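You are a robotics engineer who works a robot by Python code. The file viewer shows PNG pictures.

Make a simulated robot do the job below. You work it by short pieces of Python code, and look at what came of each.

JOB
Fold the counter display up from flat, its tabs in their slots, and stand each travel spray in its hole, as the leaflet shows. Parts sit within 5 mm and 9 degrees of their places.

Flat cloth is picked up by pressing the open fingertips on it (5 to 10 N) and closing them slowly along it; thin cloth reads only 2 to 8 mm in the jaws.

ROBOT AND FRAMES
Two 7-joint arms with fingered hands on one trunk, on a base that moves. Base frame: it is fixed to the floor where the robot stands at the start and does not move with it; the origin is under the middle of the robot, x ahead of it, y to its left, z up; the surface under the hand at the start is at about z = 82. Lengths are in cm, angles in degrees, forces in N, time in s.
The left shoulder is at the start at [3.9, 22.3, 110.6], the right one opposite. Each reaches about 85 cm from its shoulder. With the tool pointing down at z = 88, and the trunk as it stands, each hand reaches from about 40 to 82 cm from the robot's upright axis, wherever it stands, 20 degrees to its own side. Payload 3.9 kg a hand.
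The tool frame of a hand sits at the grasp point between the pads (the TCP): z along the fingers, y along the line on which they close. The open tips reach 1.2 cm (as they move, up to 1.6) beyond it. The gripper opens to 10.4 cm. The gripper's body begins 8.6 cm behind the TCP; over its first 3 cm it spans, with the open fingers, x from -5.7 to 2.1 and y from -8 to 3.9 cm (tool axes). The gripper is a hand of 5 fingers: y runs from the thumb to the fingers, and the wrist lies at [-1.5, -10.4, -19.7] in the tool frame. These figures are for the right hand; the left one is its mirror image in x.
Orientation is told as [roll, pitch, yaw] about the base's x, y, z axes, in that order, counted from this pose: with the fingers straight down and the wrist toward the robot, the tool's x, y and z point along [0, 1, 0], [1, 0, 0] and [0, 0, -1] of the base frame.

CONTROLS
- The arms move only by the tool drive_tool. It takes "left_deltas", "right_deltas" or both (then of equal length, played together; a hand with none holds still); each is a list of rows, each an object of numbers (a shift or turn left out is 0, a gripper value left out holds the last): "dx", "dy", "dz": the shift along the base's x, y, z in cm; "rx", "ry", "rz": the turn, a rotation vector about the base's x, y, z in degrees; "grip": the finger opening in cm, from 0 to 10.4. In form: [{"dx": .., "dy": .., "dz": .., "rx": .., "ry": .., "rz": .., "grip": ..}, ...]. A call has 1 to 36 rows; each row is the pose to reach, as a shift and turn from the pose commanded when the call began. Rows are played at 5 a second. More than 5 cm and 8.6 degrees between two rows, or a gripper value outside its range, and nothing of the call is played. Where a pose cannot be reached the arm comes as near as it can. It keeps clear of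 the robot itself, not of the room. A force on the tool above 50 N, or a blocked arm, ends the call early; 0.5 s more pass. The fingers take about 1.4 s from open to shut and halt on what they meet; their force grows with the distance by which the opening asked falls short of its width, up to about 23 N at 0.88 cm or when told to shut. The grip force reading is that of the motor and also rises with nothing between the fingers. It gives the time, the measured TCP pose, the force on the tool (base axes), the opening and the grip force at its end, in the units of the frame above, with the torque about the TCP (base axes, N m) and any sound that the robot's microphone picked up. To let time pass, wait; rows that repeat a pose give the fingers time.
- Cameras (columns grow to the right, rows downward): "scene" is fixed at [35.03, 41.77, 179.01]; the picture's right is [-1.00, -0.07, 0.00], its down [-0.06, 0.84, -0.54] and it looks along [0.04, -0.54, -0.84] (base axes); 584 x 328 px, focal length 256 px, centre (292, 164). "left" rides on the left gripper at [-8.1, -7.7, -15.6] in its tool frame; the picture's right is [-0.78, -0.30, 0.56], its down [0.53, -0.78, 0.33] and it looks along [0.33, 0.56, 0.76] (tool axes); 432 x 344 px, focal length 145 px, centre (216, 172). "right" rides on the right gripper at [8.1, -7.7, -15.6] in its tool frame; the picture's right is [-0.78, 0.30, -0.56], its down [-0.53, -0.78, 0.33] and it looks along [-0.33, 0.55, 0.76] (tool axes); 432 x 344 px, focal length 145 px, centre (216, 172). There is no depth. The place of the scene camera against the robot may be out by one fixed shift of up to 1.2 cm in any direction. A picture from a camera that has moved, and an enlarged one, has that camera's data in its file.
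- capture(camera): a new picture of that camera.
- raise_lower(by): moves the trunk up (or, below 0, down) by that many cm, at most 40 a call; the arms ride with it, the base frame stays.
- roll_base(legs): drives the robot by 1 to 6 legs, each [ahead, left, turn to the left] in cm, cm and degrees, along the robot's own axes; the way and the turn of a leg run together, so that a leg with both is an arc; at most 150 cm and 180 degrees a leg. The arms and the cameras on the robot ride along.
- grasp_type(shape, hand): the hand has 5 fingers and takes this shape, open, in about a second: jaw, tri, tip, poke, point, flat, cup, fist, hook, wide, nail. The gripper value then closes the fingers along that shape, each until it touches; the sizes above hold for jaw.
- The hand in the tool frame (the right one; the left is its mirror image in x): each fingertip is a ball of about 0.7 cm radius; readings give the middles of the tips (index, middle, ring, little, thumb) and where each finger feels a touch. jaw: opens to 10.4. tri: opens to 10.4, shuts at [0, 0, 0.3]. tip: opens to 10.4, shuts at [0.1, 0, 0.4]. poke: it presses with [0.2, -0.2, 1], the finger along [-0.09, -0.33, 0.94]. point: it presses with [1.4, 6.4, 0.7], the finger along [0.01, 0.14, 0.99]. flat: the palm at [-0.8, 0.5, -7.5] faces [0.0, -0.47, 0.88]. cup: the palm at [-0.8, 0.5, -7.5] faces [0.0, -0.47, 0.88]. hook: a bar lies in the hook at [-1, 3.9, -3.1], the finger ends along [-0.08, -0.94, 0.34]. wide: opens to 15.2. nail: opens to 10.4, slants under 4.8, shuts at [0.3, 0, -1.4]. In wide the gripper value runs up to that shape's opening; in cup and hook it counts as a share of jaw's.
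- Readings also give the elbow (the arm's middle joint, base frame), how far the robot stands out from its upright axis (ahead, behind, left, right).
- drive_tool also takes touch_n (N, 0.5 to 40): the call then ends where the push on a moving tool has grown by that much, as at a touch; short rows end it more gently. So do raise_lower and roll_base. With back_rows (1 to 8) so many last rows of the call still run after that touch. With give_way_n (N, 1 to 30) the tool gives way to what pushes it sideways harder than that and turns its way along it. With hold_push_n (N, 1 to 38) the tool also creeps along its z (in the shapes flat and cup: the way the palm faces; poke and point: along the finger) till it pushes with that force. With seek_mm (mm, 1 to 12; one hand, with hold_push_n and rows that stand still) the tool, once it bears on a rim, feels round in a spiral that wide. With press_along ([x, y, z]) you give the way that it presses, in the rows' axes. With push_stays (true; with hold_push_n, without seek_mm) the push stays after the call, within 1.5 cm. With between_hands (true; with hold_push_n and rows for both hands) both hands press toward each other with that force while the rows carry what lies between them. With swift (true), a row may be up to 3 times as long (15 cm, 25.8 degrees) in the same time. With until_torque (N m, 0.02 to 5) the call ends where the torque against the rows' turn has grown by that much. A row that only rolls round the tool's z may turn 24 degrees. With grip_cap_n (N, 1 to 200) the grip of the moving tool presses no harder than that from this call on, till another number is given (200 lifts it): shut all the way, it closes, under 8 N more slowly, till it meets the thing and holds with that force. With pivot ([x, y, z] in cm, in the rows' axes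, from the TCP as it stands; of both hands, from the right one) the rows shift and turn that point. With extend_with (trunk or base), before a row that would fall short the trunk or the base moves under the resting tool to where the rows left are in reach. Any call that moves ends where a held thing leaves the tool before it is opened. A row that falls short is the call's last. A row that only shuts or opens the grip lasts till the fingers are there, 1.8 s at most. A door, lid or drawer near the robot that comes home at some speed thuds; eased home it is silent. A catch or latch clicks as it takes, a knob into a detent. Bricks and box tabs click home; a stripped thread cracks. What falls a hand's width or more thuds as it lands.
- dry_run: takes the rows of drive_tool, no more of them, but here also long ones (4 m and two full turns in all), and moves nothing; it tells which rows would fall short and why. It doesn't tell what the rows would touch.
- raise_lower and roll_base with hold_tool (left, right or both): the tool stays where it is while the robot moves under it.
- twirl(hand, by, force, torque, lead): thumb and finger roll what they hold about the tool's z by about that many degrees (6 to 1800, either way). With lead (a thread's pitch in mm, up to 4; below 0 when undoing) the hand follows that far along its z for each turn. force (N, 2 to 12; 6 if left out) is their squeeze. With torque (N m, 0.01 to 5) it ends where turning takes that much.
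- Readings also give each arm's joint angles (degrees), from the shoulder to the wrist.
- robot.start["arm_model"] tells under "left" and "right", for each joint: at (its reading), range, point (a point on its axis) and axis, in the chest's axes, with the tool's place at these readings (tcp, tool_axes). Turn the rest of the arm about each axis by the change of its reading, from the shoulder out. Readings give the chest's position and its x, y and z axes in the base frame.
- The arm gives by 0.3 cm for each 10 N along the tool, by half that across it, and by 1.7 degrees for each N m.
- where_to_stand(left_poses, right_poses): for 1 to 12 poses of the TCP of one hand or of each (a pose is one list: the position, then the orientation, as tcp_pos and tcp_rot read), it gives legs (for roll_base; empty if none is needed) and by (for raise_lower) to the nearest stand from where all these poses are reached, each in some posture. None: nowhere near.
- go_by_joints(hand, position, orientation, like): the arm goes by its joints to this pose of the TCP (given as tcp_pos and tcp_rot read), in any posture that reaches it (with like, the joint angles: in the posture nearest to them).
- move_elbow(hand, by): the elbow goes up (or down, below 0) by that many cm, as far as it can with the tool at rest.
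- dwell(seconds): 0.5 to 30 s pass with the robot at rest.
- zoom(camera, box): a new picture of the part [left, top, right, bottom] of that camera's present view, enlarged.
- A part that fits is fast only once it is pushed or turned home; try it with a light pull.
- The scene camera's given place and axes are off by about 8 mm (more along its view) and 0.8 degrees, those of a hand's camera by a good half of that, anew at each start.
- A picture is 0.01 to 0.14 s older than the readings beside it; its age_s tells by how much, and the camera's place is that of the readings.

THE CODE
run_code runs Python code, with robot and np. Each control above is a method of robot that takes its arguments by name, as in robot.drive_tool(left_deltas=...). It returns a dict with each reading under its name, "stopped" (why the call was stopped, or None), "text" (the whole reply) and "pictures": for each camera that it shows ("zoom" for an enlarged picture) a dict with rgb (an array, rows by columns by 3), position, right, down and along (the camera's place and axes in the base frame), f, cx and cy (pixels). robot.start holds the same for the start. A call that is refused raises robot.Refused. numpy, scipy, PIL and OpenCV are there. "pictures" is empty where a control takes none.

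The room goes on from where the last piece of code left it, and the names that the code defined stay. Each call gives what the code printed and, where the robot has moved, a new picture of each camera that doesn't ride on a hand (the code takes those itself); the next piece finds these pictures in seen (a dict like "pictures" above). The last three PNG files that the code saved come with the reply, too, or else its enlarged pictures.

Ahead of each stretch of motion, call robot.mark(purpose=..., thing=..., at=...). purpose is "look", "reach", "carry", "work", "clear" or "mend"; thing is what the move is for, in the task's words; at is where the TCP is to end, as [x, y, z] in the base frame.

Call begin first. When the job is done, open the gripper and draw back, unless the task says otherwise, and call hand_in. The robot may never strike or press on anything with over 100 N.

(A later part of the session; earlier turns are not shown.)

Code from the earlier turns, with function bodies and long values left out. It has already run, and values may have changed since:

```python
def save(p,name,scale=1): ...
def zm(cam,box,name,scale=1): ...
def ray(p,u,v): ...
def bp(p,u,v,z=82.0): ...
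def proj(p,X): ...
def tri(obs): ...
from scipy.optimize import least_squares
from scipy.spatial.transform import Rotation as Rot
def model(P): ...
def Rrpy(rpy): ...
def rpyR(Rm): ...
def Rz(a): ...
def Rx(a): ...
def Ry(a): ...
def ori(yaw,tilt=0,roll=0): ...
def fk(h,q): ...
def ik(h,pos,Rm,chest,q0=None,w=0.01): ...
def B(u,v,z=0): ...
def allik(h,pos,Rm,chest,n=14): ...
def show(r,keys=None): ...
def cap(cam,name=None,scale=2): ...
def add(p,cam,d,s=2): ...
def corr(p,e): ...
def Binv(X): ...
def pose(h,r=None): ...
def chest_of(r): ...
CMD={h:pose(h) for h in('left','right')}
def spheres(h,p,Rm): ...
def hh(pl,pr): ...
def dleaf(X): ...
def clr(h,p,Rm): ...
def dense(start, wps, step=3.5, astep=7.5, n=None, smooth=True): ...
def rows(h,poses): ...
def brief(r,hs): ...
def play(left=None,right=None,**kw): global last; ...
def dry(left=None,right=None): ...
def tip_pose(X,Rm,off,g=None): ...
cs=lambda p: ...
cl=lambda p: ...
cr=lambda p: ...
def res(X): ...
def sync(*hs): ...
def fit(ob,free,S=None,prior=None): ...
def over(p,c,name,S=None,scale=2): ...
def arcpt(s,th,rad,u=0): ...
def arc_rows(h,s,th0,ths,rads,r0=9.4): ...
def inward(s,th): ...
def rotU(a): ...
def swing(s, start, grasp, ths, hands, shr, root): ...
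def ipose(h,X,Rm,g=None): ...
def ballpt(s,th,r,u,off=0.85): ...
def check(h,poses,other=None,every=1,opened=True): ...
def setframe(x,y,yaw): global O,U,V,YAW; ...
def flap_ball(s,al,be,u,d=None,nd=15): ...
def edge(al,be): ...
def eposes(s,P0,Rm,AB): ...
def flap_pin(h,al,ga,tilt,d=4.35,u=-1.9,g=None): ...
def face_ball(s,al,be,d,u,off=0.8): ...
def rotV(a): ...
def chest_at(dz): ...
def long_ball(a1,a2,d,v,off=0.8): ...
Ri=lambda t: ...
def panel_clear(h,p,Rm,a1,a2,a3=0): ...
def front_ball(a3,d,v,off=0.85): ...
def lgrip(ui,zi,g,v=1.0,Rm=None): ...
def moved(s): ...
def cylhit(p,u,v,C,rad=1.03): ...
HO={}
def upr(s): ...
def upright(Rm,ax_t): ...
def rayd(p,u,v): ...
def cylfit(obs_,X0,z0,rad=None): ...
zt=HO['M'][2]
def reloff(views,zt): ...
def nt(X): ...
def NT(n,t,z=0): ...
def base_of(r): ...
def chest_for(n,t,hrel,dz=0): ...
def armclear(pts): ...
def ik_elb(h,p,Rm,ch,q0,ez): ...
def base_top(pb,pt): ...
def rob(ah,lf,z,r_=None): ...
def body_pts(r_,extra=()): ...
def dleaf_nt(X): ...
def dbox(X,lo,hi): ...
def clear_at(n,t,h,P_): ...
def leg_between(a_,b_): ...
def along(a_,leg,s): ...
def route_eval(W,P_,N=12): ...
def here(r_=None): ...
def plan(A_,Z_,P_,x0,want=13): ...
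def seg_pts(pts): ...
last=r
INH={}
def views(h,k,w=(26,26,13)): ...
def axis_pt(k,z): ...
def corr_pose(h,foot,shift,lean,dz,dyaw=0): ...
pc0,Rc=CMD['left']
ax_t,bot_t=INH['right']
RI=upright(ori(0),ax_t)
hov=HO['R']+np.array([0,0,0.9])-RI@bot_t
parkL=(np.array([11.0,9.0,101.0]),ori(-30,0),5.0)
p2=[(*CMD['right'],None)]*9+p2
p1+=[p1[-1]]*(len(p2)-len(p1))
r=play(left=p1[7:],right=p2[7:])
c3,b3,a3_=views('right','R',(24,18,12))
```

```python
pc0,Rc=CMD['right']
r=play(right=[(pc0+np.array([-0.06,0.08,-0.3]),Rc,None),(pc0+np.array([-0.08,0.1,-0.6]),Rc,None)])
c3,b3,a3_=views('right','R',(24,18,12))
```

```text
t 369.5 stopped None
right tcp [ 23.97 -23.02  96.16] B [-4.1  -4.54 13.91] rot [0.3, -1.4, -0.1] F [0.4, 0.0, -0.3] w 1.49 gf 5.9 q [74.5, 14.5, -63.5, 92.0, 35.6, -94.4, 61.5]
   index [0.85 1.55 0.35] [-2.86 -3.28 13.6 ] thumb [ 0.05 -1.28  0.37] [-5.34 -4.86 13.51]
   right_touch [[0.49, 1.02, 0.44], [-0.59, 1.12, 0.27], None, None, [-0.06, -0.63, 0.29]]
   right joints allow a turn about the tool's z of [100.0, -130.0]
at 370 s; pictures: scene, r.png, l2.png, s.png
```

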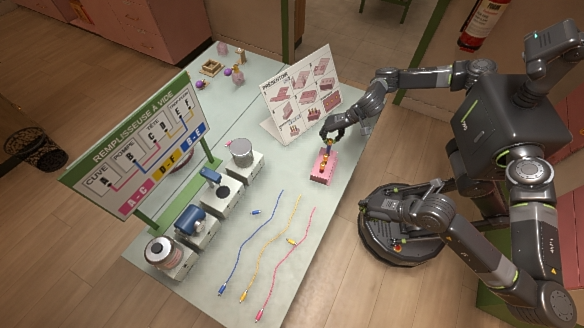

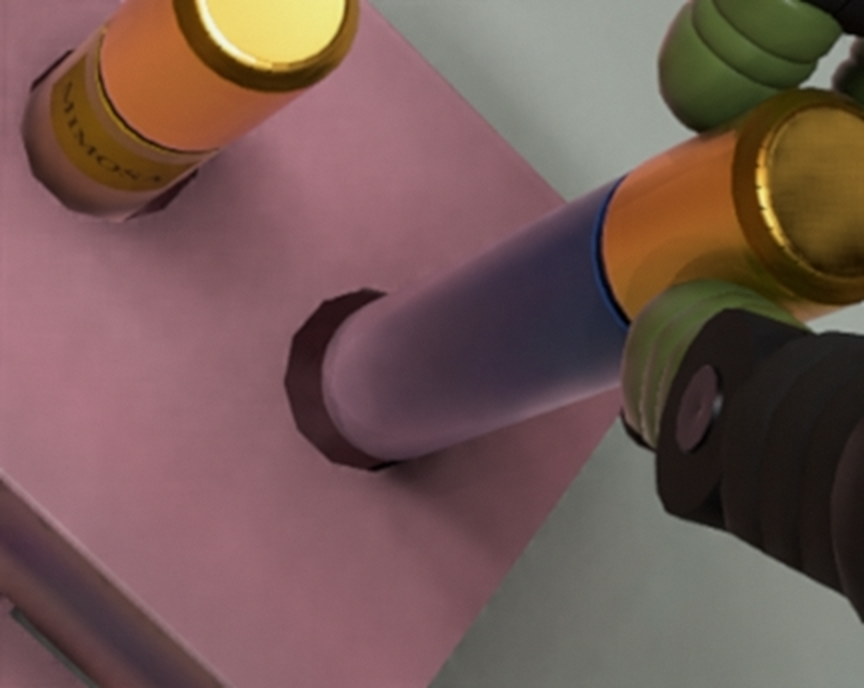

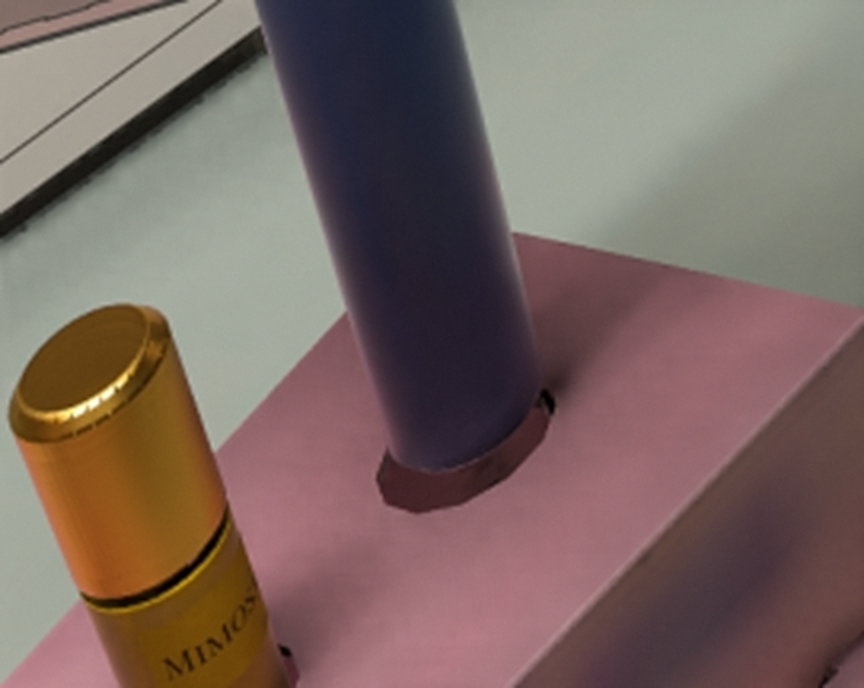

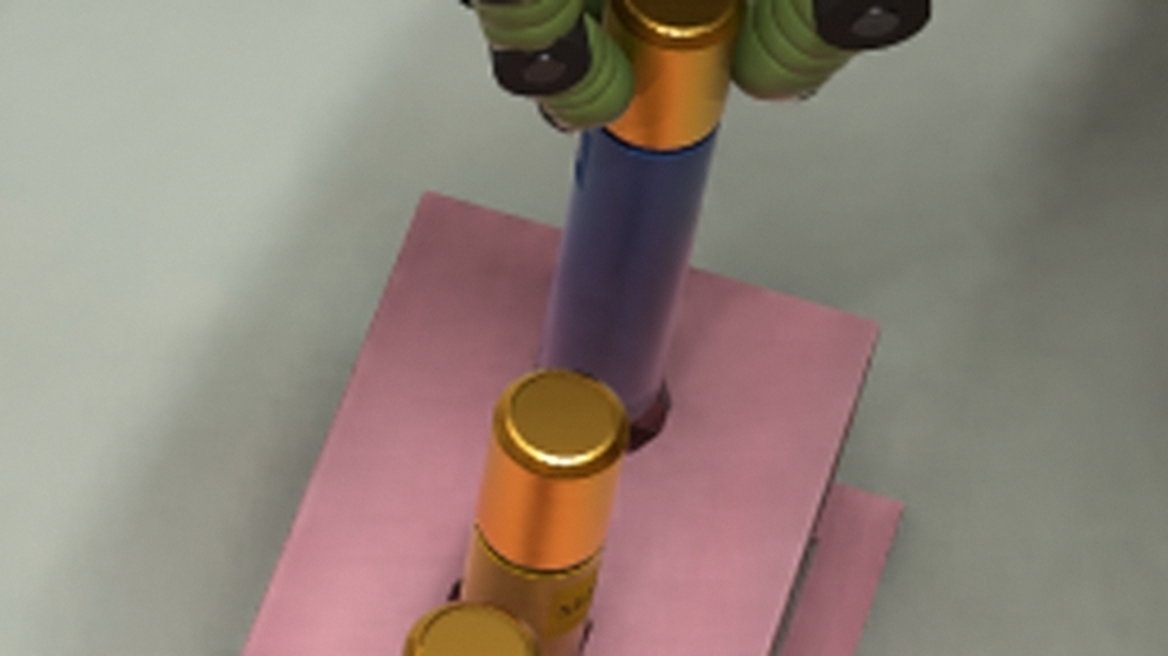

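```python
pc0,Rc=CMD['right']; s_=np.array([0.03,0.15,0])
p2=[(pc0+s_+np.array([0,0,-d]),Rc,None) for d in (0.03,0.2,0.5,0.85,1.3,1.8,2.3,2.8,3.3,3.8,4.3,4.7,5.0,5.2)]
r=play(right=p2,touch_n=2.5)
c3,b3,a3_=views('right','R',(45,32,18))
```

```text
t 372.9 stopped stopped in row 14 (right hand): the force on the tool changed by as much as was asked; the commanded pose now lies on the row's line, as far along as the tool got
right tcp [ 23.94 -22.88  91.5 ] B [-4.17 -4.42  9.25] rot [0.3, -1.4, -0.1] F [0.5, 0.1, 0.3] w 1.45 gf 5.9 q [69.8, 14.8, -65.6, 91.3, 31.6, -90.2, 62.5]
   index [0.82 1.35 0.4 ] [-3.11 -3.24  8.89] thumb [-0.14 -1.35  0.35] [-5.42 -4.94  8.87]
   right_touch [[0.56, 1.11, 0.35], [-0.6, 1.14, 0.49], None, None, [-0.14, -0.68, 0.35]]
   right joints allow a turn about the tool's z of [100.0, -130.0]
   stopped in row 14 (right hand) the force on the tool changed by as much as was asked; the commanded pose now lies on the row's line, as far along as the tool got
at 373 s; pictures: scene, r.png, l2.png, s.png
```

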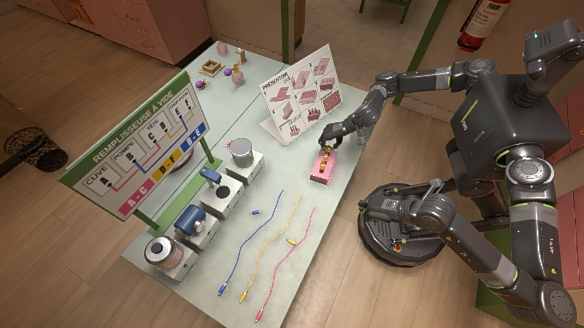

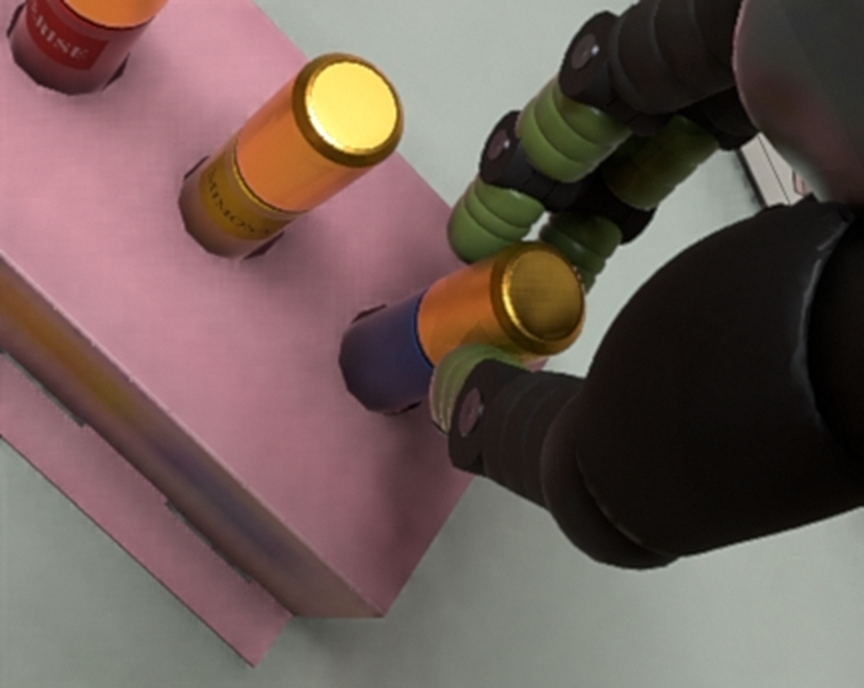

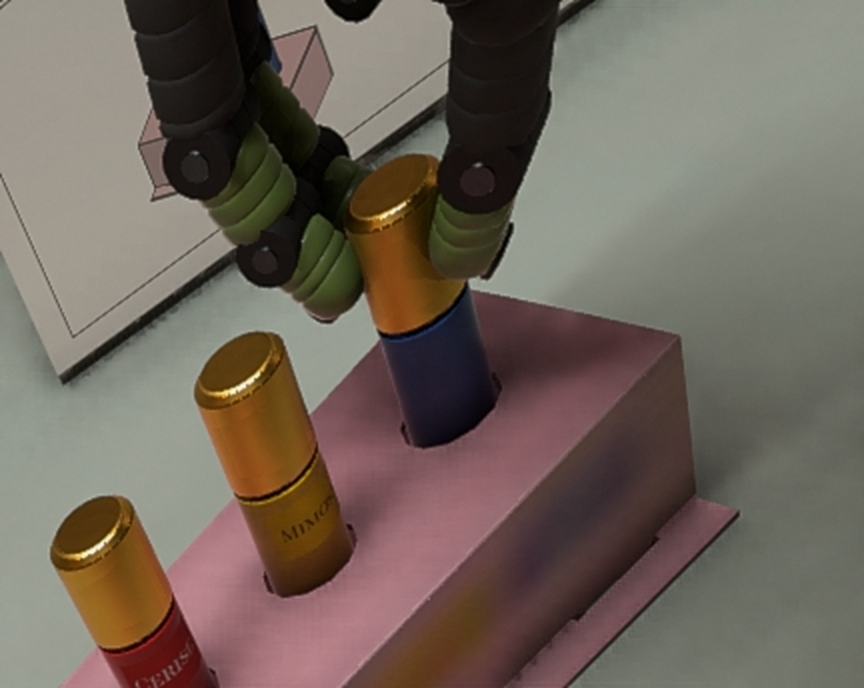

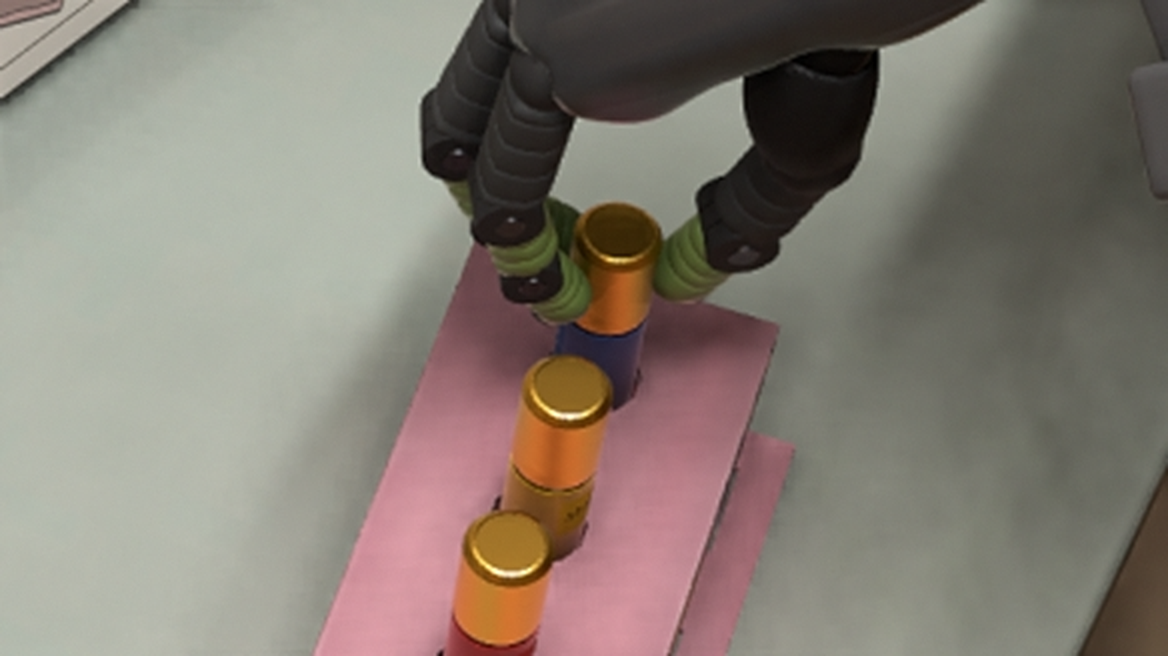

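```python
pc0,Rc=CMD['right']
robot.mark(purpose='reach',thing='blue travel spray, to turn its label to the front',at=list(map(float,pc0)))
p2=[(pc0,Rc,g) for g in (2.5,3.6,4.4)]+[(pc0+np.array([0,0,d]),Rc,g) for d,g in ((0.8,5.4),(2.2,6.6),(3.2,7.8),(3.5,9))]
r=play(right=p2)
r=robot.grasp_type(shape='tip',hand='right'); last=r; print(r['right_fingertips'],r['right_width'])
c3=zm('right',[140,140,260,240],'r.png',2); b3=zm('left',[225,60,305,140],'l2.png',2); a3_=zm('scene',[305,140,345,186],'s.png',2)
```

```text
t 376.4 stopped None
right tcp [ 24.26 -22.83  95.18] B [-3.88 -4.28 12.93] rot [0.3, -1.4, -0.1] F [-0.2, 0.5, 0.3] w 9.02 gf 0.1 q [72.8, 14.0, -63.3, 91.7, 33.9, -93.8, 61.2]
   index [0.91 5.15 0.4 ] [ 0.8  -1.93 12.66] thumb [-0.01 -5.32  0.23] [-8.97 -5.81 12.57]
   right joints allow a turn about the tool's z of [100.0, -130.0]
[[0.08, 5.85, 0.21], [-0.91, -0.27, -4.24], [-2.49, -0.68, -5.47], [-3.6, -0.83, -6.18], [0.02, -6.03, 0.08]] 9.56
at 378 s; pictures: scene, r.png, l2.png, s.png
```

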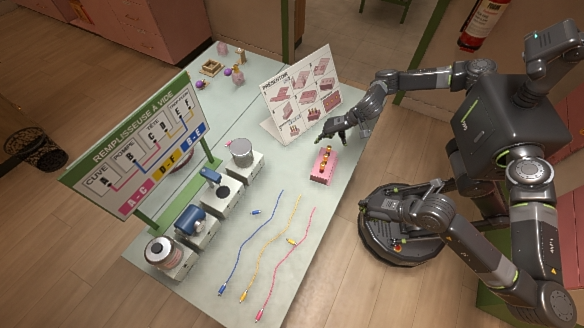

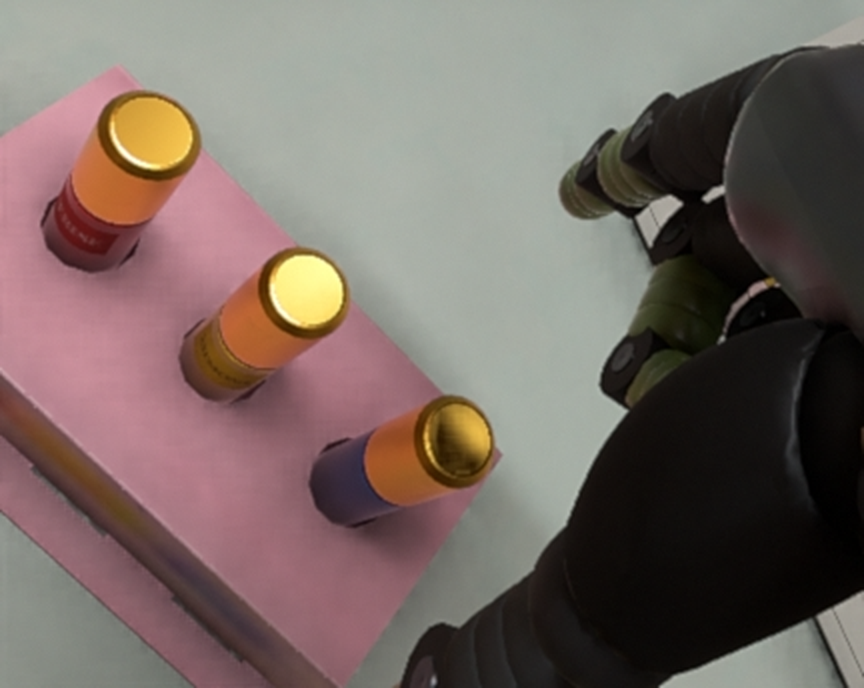

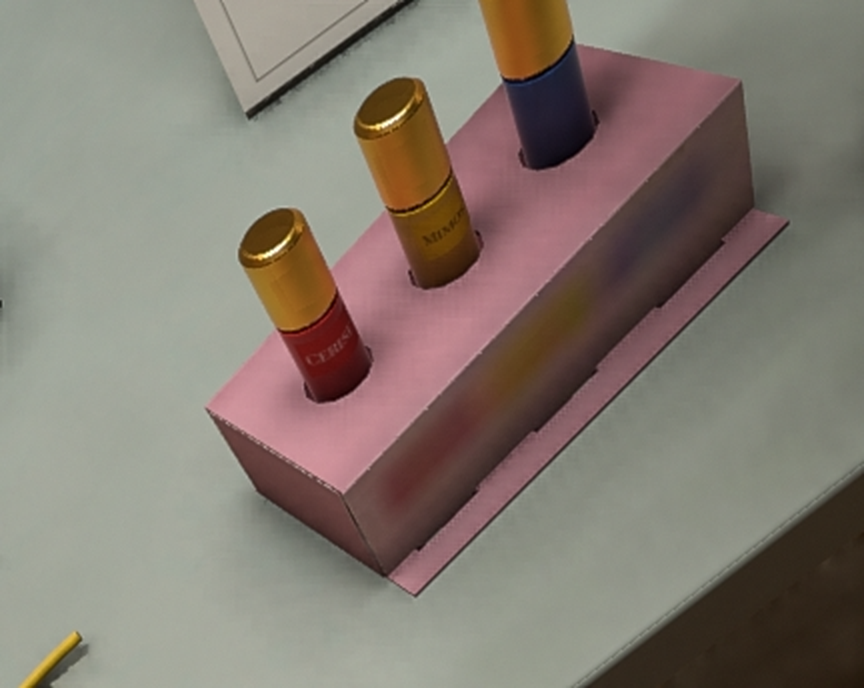

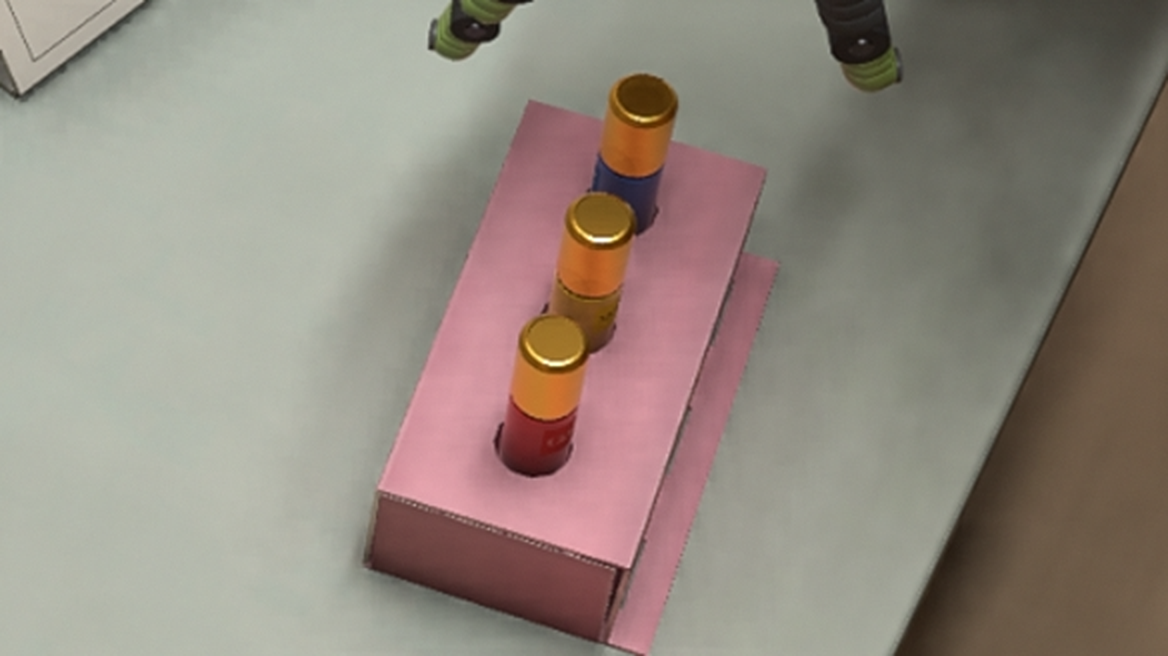

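```python
p,Rm=pose('right')
Tb=tri([(cr(c3),456/2,438/2),(cs(a3_),644/2,97/2)]); Ty=tri([(cr(c3),307/2,289/2),(cs(a3_),600/2,217/2)]); Tr=tri([(cr(c3),151/2,131/2),(cs(a3_),553/2,340/2)])
for T in (Tb,Ty,Tr): print(T[0],Binv(T[0]),np.round(T[1],2))
X1=bp(cr(c3),456/2,438/2,92.43); print(X1,Rm.T@(X1-p))
RT=ori(-6,0); err=p-CMD['right'][0]; print(err)
gT=np.array([X1[0],X1[1],91.45])-RT@np.array([0.05,0,0])-err*np.array([0.5,0.5,0])
p2=dense((*CMD['right'],None),[(gT,RT,None)],n=6); p2=[(a_,b_,g) for (a_,b_,_),g in zip(p2,(9,7.5,6,4.8,3.9,3.3))]
r=play(right=p2); p,Rm=pose('right'); print(r['right_fingertips'])
c3=zm('right',[160,145,250,225],'r.png',2); b3=zm('left',[245,40,305,100],'l2.png',2)
```

```text
[ 24.25 -22.86  92.55] [-3.89 -4.31 10.3 ] [0.06 0.06]
[ 25.51 -18.58  92.5 ] [-3.91  0.15 10.25] [0.04 0.04]
[ 26.79 -14.36  92.45] [-3.9   4.57 10.2 ] [0.04 0.04]
[ 24.26 -22.85  92.43] [-0.04 -0.06  2.73]
[0.32 0.05 0.16]
t 381.5 stopped None
right tcp [ 24.23 -22.88  91.36] B [-3.89 -4.34  9.11] rot [-0.2, -0.1, -5.9] F [0.1, -0.8, -0.7] w 3.8 gf 0.0 q [69.8, 12.4, -64.9, 88.8, 30.1, -94.2, 66.0]
   index [0.08 2.47 0.42] [-1.48 -3.79  8.69] thumb [ 0.04 -2.88  0.27] [-6.73 -4.84  8.83]
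   right joints allow a turn about the tool's z of [90.0, -130.0]
[[0.08, 2.47, 0.42], [-0.87, -0.41, -4.84], [-2.49, -0.68, -5.47], [-3.68, -0.86, -6.24], [0.04, -2.88, 0.27]]
at 382 s; pictures: scene, r.png, l2.png
```

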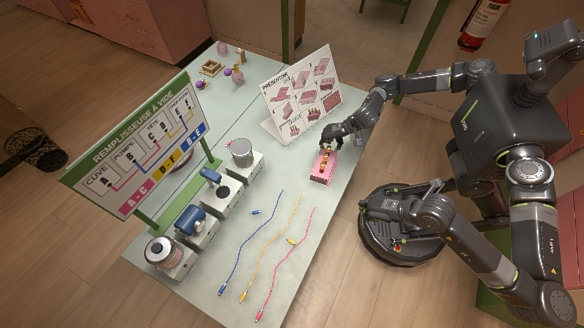

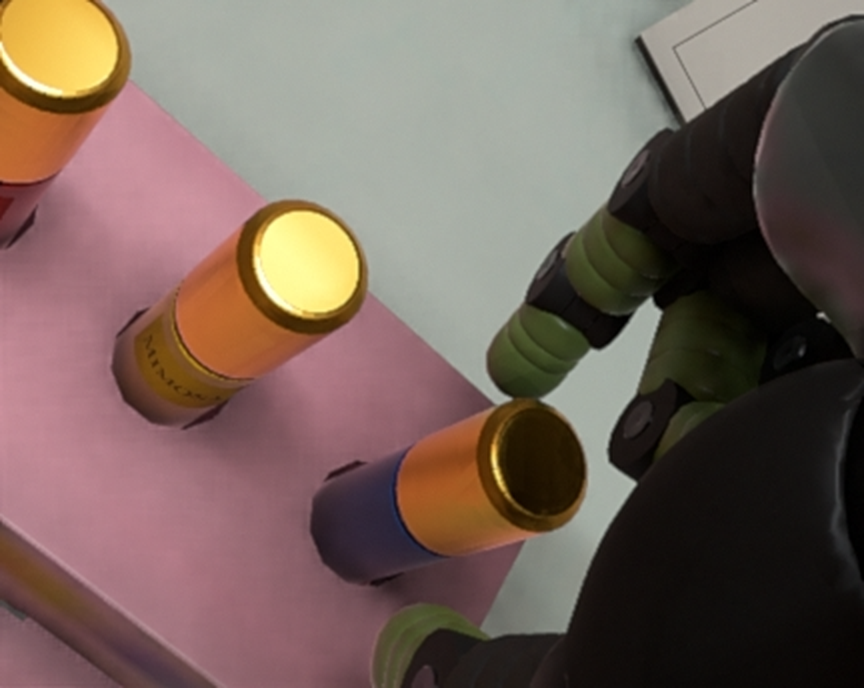

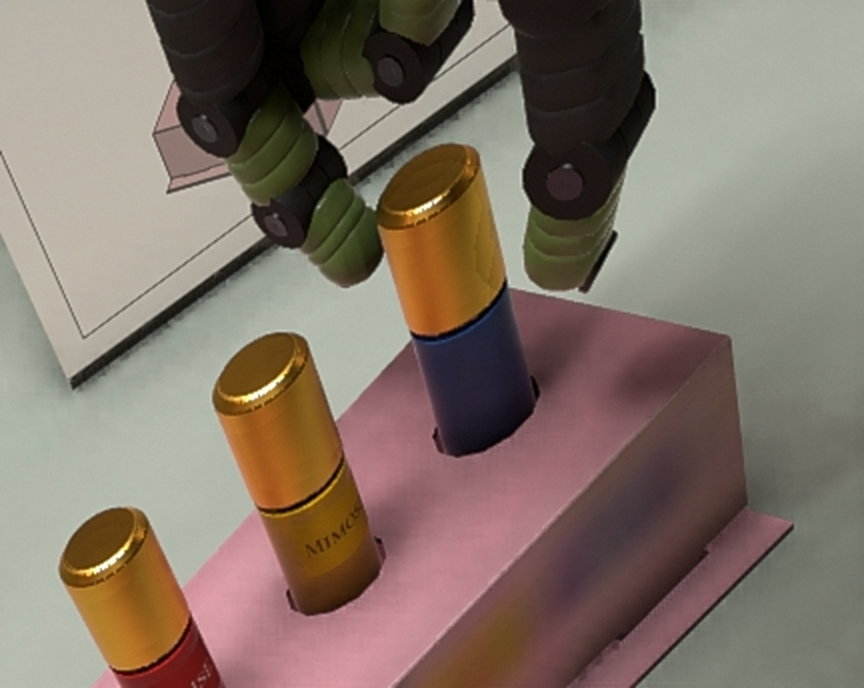

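```python
robot.mark(purpose='work',thing='blue travel spray, label to the front',at=list(map(float,gT)))
r=robot.twirl(hand='right',by=150,force=3); last=r; print(r['text'])
c3=zm('right',[160,145,250,225],'r.png',2); b3=zm('left',[245,40,305,100],'l2.png',2); a3_=zm('scene',[305,140,345,186],'s.png',2)
```

```text
t: 396.9
left_tcp_pos: [10.85, 9.2, 100.9]
left_tcp_rot: [-0.4, 0.0, -30.0]
left_ft_force: [0.1, -0.1, 0.0]
left_mean force: [-0.02, 0.01, 0.07]
left_moment: [-0.03, -0.01, 0.02]
left_width: 4.9
left_grip_force: 0.0
left_shape: tri
left_fingertips: [[-0.96, 3.09, 0.41], [0.8, 3.18, 0.47], [2.44, -0.68, -5.52], [3.61, -0.83, -6.25], [-0.03, -3.27, 0.3]]
left_joint angles: [59.8, 77.3, -40.7, 118.6, 86.4, -71.1, 8.9]
left_elbow: [-21.34, 31.93, 111.51]
right_tcp_pos: [24.24, -22.89, 91.35]
right_tcp_rot: [-0.2, -0.2, -5.9]
right_ft_force: [-0.3, -0.1, -0.4]
right_mean force: [0.09, 0.0, 0.36]
right_moment: [0.0, 0.01, -0.02]
right_width: 1.61
right_grip_force: 0.1
right_shape: tip
right_fingertips: [[0.86, 1.49, 0.54], [-0.87, -0.3, -4.5], [-2.51, -0.68, -5.44], [-3.64, -0.66, -6.12], [-0.7, -1.96, 0.22]]
right_joint angles: [69.7, 12.4, -64.9, 88.8, 30.0, -94.2, 66.0]
right_elbow: [0.65, -49.64, 102.75]
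trunk travel left (down, up): [-26.6, 12.5]
robot x, y, heading: [-32.01, -21.68, -0.3]
stands out: [60.6, 38.5, 61.5, 34.6]
chest position: [-33.31, -21.57, 115.25]
chest axes: [[0.9983, -0.0044, -0.0588], [0.0043, 1.0, -0.0017], [0.0588, 0.0015, 0.9983]]
fingers rolled: 146.0
strokes: 6
stopped: it turns too hard, or the strokes slip, at about 0.01 N m
at 397 s; pictures: scene, r.png, l2.png, s.png
```

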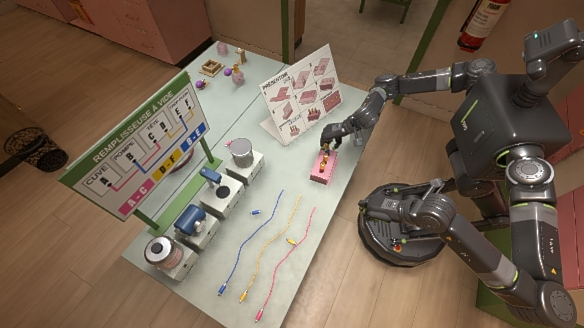

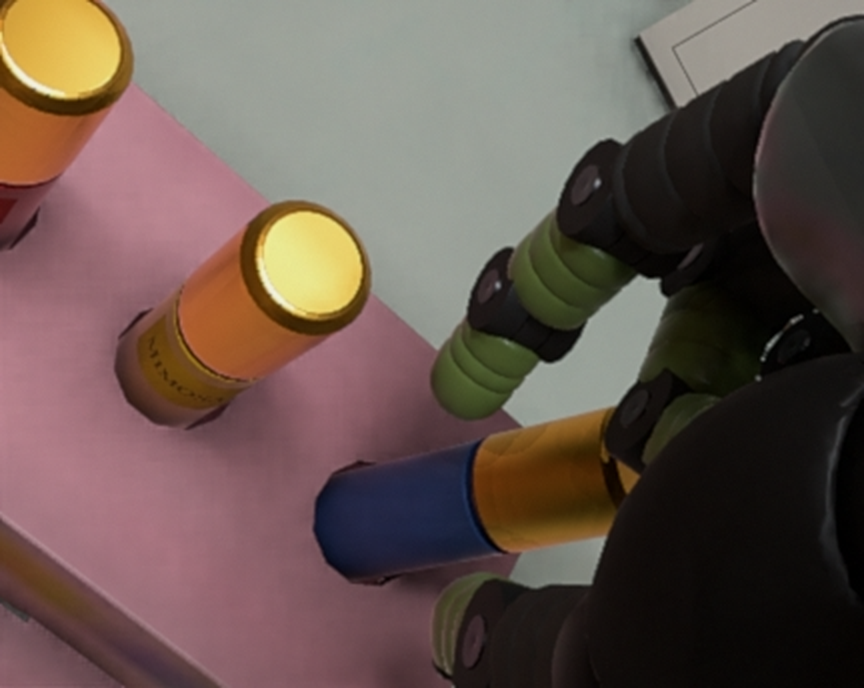

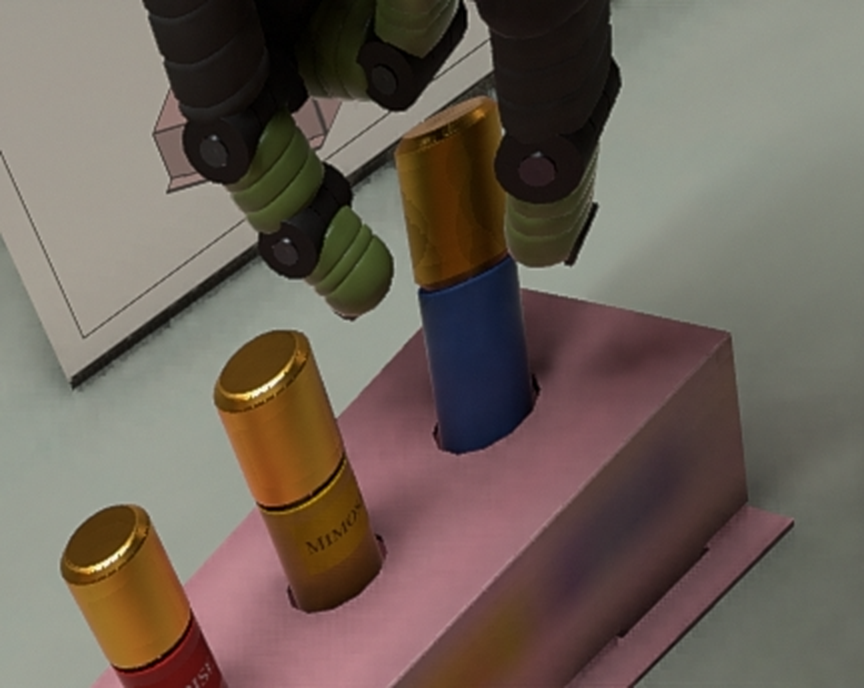

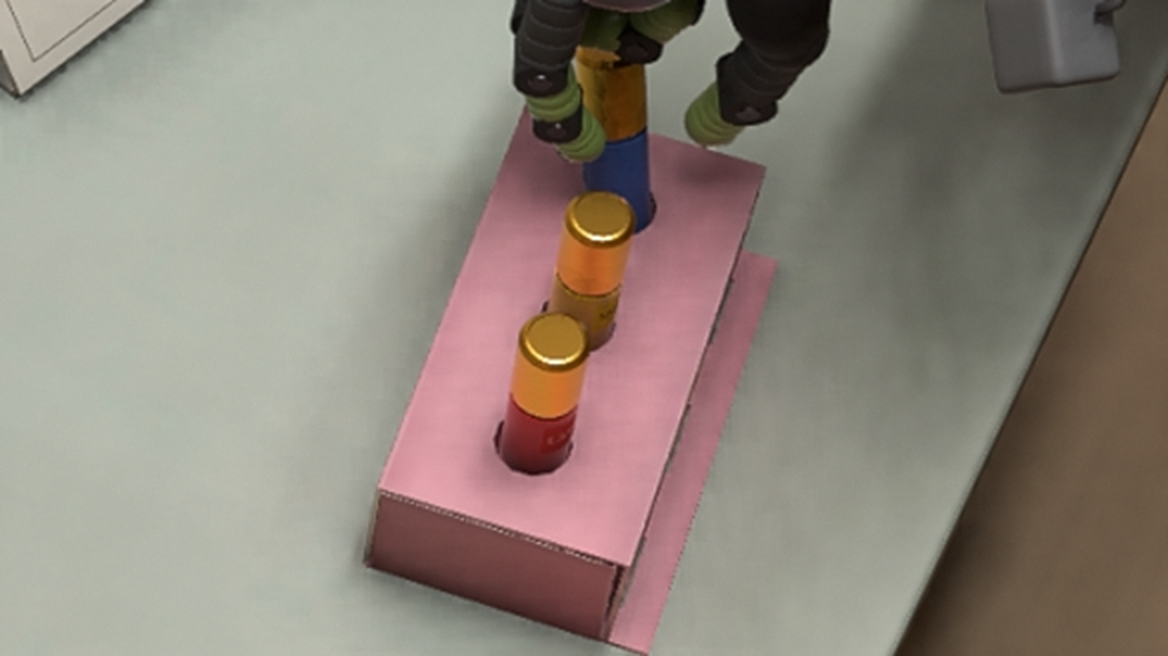

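```python
sh,sl=reloff([(cr(c3),[(365,462),(610,408)],[(400,577),(605,535)],HO['R']),
        (cl(b3),[(398,160),(440,440)],[(501,115),(533,400)],HO['R']),
        (cs(a3_),[(579,70),(585,185)],[(646,70),(650,200)],HO['R'])],zt)
Cc,Aa=cylfit([(cr(c3),[(365,462),(610,408),(400,577),(605,535)]),(cl(b3),[(398,160),(440,440),(501,115),(533,400)]),(cs(a3_),[(579,70),(585,185),(646,70),(650,200)])],HO['R'],zt,rad=1.0)
o,d=rayd(cl(b3),448/2,116/2); s=np.linalg.lstsq(np.c_[Aa,-d],o-Cc,rcond=None)[0]; Tp=Cc+Aa*s[0]; print('top',Tp,Binv(Tp),'len above rim',s[0],'foot',Binv(Tp-Aa*10.15))
p,Rm=pose('right'); print(Rm.T@(Tp-p),Rm.T@(Tp-Aa*1.4-p),Rm.T@Aa,np.degrees(np.arccos(Aa[2])))
b=zm('left',[225,40,315,130],'l2.png',2); c=zm('right',[130,150,250,260],'r.png',2)
```

```text
n [-0.85 -0.52 -0.07] off 0.082 r 0.54
  n [0.82 0.57 0.09] off -0.003 r 0.83
  n [ 0.99  0.03 -0.14] off -0.045 r 0.88
shift needed [-0.05  0.  ] resid [-0.04 -0.04 -0.  ] lean deg [  8.7 -21.7] resid [0.1 0.1 0. ]
axis at z0 [ 24.5  -23.26] slope deg [-3.4 -3.4] r 1.0 res [ 0.1  -0.02  0.05 -0.23 -0.15 -0.05  0.05  0.03  0.98 -0.05 -0.89  0.05  0.  ]
top [ 24.13 -23.63  93.15] [-3.77 -5.08 10.9 ] len above rim 6.303966989796218 foot [-3.37 -4.34  0.79]
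[-0.76 -0.03 -1.8 ] [-0.66  0.04 -0.4 ] [-0.07 -0.05 -1.  ] 4.782798802224263
at 397 s; pictures: l2.png, r.png
```

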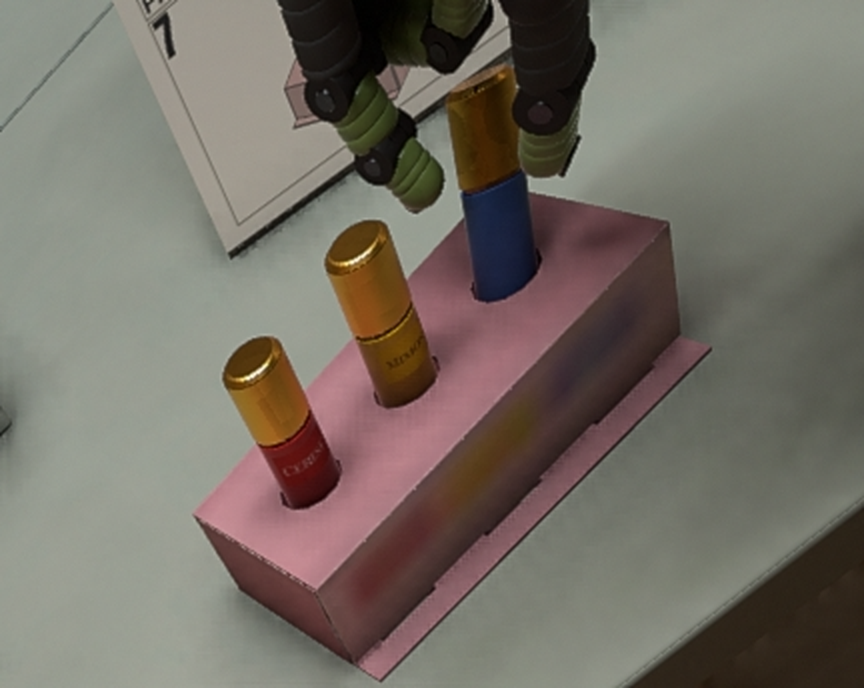

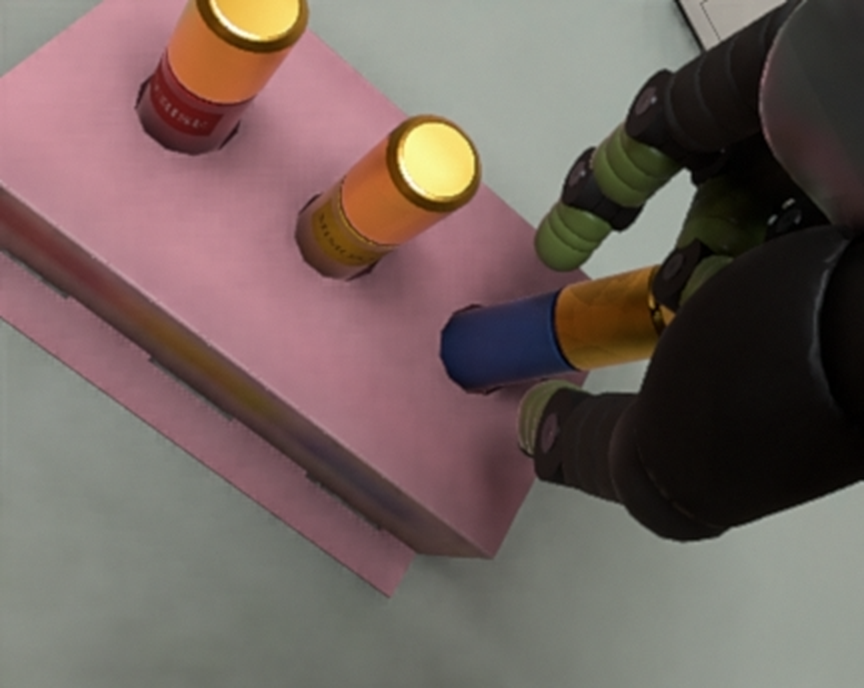

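```python
def cylfit2(obs_,X0,z0,sl0,rad=1.0):
    R_=[rayd(p_,u/2,v/2) for p_,pts in obs_ for u,v in pts]
    def f(x):
        c_=np.array([x[0],x[1],z0]); a_=np.array([x[2],x[3],1.]); a_/=np.linalg.norm(a_)
        return np.array([abs((o-c_)@np.cross(d,a_))/np.linalg.norm(np.cross(d,a_))-rad for o,d in R_])
    s=least_squares(f,[X0[0],X0[1],*sl0]); x=s.x; a_=np.array([x[2],x[3],1.]); a_/=np.linalg.norm(a_)
    print('axis',x[:2].round(2),a_.round(3),'lean',np.degrees(np.arccos(a_[2])).round(1),'res',s.fun.round(2)); return np.array([x[0],x[1],z0]),a_
Cc,Aa=cylfit2([(cr(c3),[(365,462),(610,408),(400,577),(605,535)]),(cl(b3),[(398,160),(440,440),(501,115),(533,400)]),(cs(a3_),[(579,70),(585,185),(646,70),(650,200)])],HO['R'],zt,sl)
o,d=rayd(cl(b3),448/2,116/2); s=np.linalg.lstsq(np.c_[Aa,-d],o-Cc,rcond=None)[0]; print('len above rim',s[0])
Nk=tri([(cr(c3),505/2,493/2),(cl(b3),465/2,272/2),(cs(a3_),615/2,120/2)]); print('neck',Nk, (Nk[0]-Cc)@Aa)
Tp=Cc+Aa*5.6; print('top',Tp,Binv(Tp),'foot',Binv(Tp-Aa*10.15))
print(proj(cl(b3),Tp)*2,proj(cs(a3_),Tp)*2,proj(cr(c3),Tp)*2)
p,Rm=pose('right'); print(Rm.T@(Tp-p),Rm.T@(Tp-Aa*1.4-p))
```

```text
axis [ 24.37 -23.06] [ 0.14 -0.35  0.93] lean 22.4 res [ 0.1   0.03  0.02 -0.06 -0.05 -0.06  0.03  0.02 -0.03 -0.04 -0.02 -0.03]
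len above rim 5.639171730290606
neck (array([ 24.78, -24.12,  89.53]), [np.float64(0.08879331342570738), np.float64(0.0626172372255154), np.float64(0.1426082111687294)]) 2.8877443344304914
top [ 25.15 -25.05  92.05] [-2.39 -6.14  9.8 ] foot [-4.79 -3.12  0.41]
[444.64 119.82] [611.45  47.71] [647.54 465.93]
[-2.05  1.13 -0.69] [-1.58  0.88  0.61]
at 397 s; pictures: none, as the robot has not moved
```

```python
def align(Rm,a_):
    z=Rm[:,2]; v=np.cross(z,-a_); return Rot.from_rotvec(v/np.linalg.norm(v)*np.arcsin(np.linalg.norm(v))).as_matrix()@Rm
RM=align(ori(45),Aa); gM=Tp-Aa*1.1-RM@np.array([0,0.15,0]); print(rpyR(RM),gM)
pc0,Rc=CMD['right']
pre=gM+Aa*4.2
p2=[(pc0,Rc,3.6),(pc0+np.array([0,0,1.0]),Rc,4.8),(pc0+np.array([0,0,2.6]),Rc,6)]+dense((pc0+np.array([0,0,2.6]),Rc,None),[(pc0+np.array([0.3,-0.8,4.6]),align(ori(6),np.array([0.03,-0.08,1])/np.linalg.norm([0.03,-0.08,1])),None),(pre,RM,None)],astep=7.5)
p2=[(a_,b_,g if g else 8.0) for a_,b_,g in p2]
check('right',p2,every=3); dry(right=p2+[(gM,RM,4)])
dry(right=[(np.array([24.3,-23,91.6]),ori(y),None) for y in (-20,-45,-72)])
for y in (-45,-72): print(hh(pose('left'),(np.array([24.3,-23,91.6]),ori(y))))
```

```text
[20.7  -8.69 43.41] [ 24.89 -24.76  91.01]
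0 idx [ 1.7 -3.3  9. ] thumb [-9.9 -5.5  9. ] hh 16.7 (1, 11) leaf 18.1 tab 11.1 q [ 90.  17. -93.  89.  51. -80.  83.] 0.0
3 idx [ 1.8 -3.2 12.1] thumb [-9.7 -6.  12.1] hh 18.1 (1, 11) leaf 19.2 tab 14.2 q [ 94.  19. -92.  90.  55. -78.  79.] 0.0
6 idx [ 1.9 -2.5 13.4] thumb [-8.  -8.8 13.3] hh 25.1 (1, 11) leaf 17.8 tab 15.2 q [ 85.  28. -79.  91.  61. -66.  53.] 0.0
9 idx [ 1.4 -2.1 13.3] thumb [ -5.8 -11.3  12.1] hh 32.8 (1, 11) leaf 15.7 tab 14.2 q [ 73.  31. -64.  84.  78. -58.  16.] 0.0
11 idx [ 1.1 -2.1 13.4] thumb [ -4.7 -12.2  11.6] hh 34.3 (0, 0) leaf 15.0 tab 13.7 q [ 69.  29. -57.  78.  87. -60.  -2.] 0.0
every row is in reach
right fingertips at the last pose, as now bent (base frame): [[26.1, -23.1, 90.8], [26.0, -27.2, 94.8], [26.9, -28.7, 95.0], [27.7, -29.8, 95.2], [23.6, -26.2, 90.2]]
every row is in reach
right fingertips at the last pose, as now bent (base frame): [[25.3, -24.8, 91.0], [23.4, -23.0, 96.1], [21.9, -23.1, 96.9], [20.7, -23.4, 97.6], [23.5, -21.1, 91.2]]
(np.float64(16.7), 5, 13)
(np.float64(13.9), 1, 13)
at 397 s; pictures: scene
```

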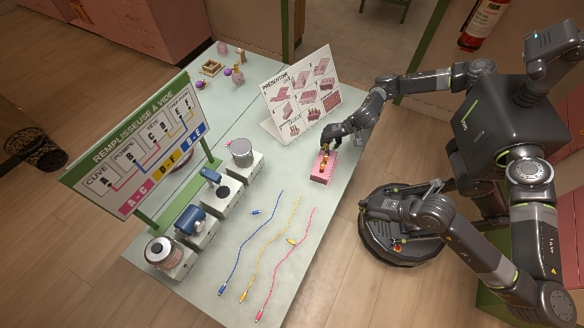

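```python
robot.mark(purpose='mend',thing='blue travel spray, leaning in its hole',at=list(map(float,gM)))
r=play(right=p2)
r=robot.grasp_type(shape='tri',hand='right'); last=r; print(r['right_fingertips'])
c3=zm('right',[140,145,250,235],'r.png',2); b3=zm('left',[245,30,305,95],'l2.png',2); a3_=zm('scene',[308,135,342,170],'s.png',2)
```

```text
t 400.2 stopped None
right tcp [ 25.52 -26.24  94.77] B [-1.69 -7.18 12.52] rot [20.9, -8.8, 43.5] F [-0.1, 0.6, 0.6] w 7.94 gf 0.0 q [63.7, 25.1, -45.7, 78.2, 79.8, -67.0, -2.8]
   index [0.05 4.69 0.37] [ 0.48 -3.02 12.91] thumb [-0.02 -4.7   0.31] [ -4.05 -11.13  11.51]
   right joints allow a turn about the tool's z of [150.0, -60.0]
[[0.76, 5.95, 0.3], [-0.95, 5.29, 0.44], [-2.42, -0.77, -5.46], [-3.69, -0.81, -6.21], [-0.01, -5.97, 0.11]]
at 402 s; pictures: scene, r.png, l2.png, s.png
```

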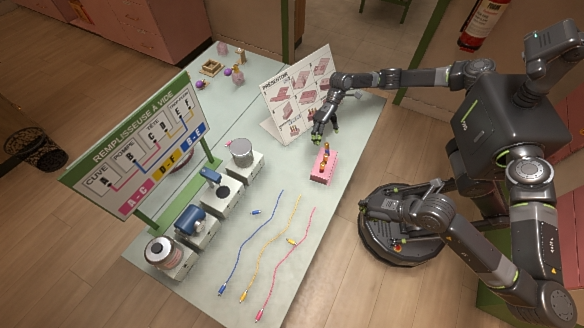

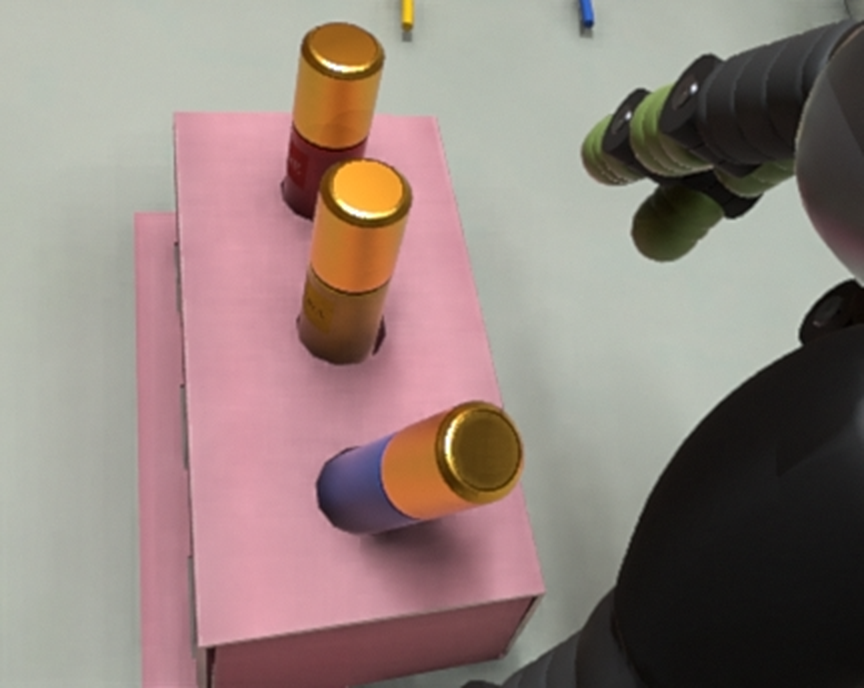

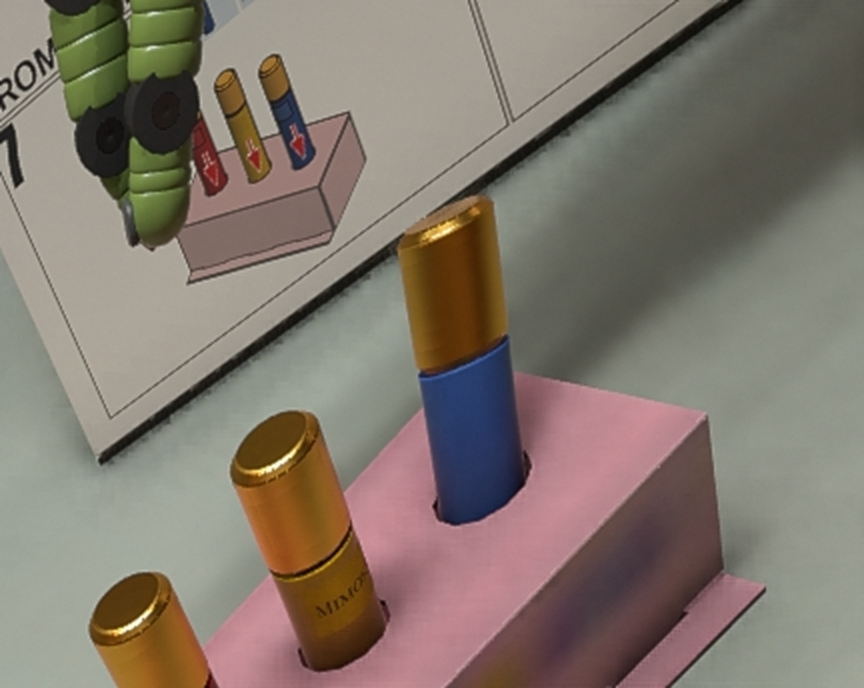

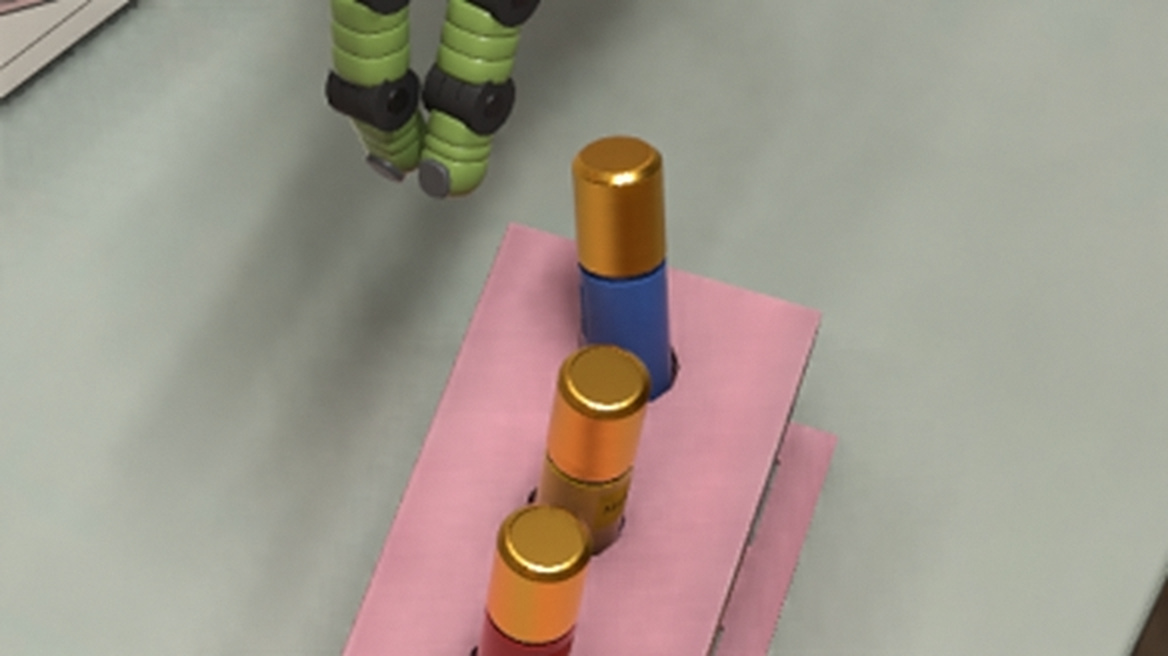

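```python
c4=zm('right',[178,192,214,222],'r.png',2); a4=zm('scene',[321,141,333,159],'s.png',2)
T=tri([(cr(c3),483/2,450/2),(cl(b3),447/2,216/2),(cs(a3_),618/2,154/2)]); print(T,Tp)
p,Rm=pose('right'); o,d=rayd(cr(c3),483/2,450/2); t=((T[0]-o)@d); X1=o+d*t; print(Rm.T@(X1-p),Rm.T@(T[0]-p))
```

```text
(array([ 25.2 , -25.16,  91.99]), [np.float64(0.06550927960498067), np.float64(0.0547706624149637), np.float64(0.013213063917040581)]) [ 25.15 -25.05  92.05]
[-0.07  0.14  2.95] [-0.05  0.09  2.98]
at 404 s; pictures: r.png, s.png
```

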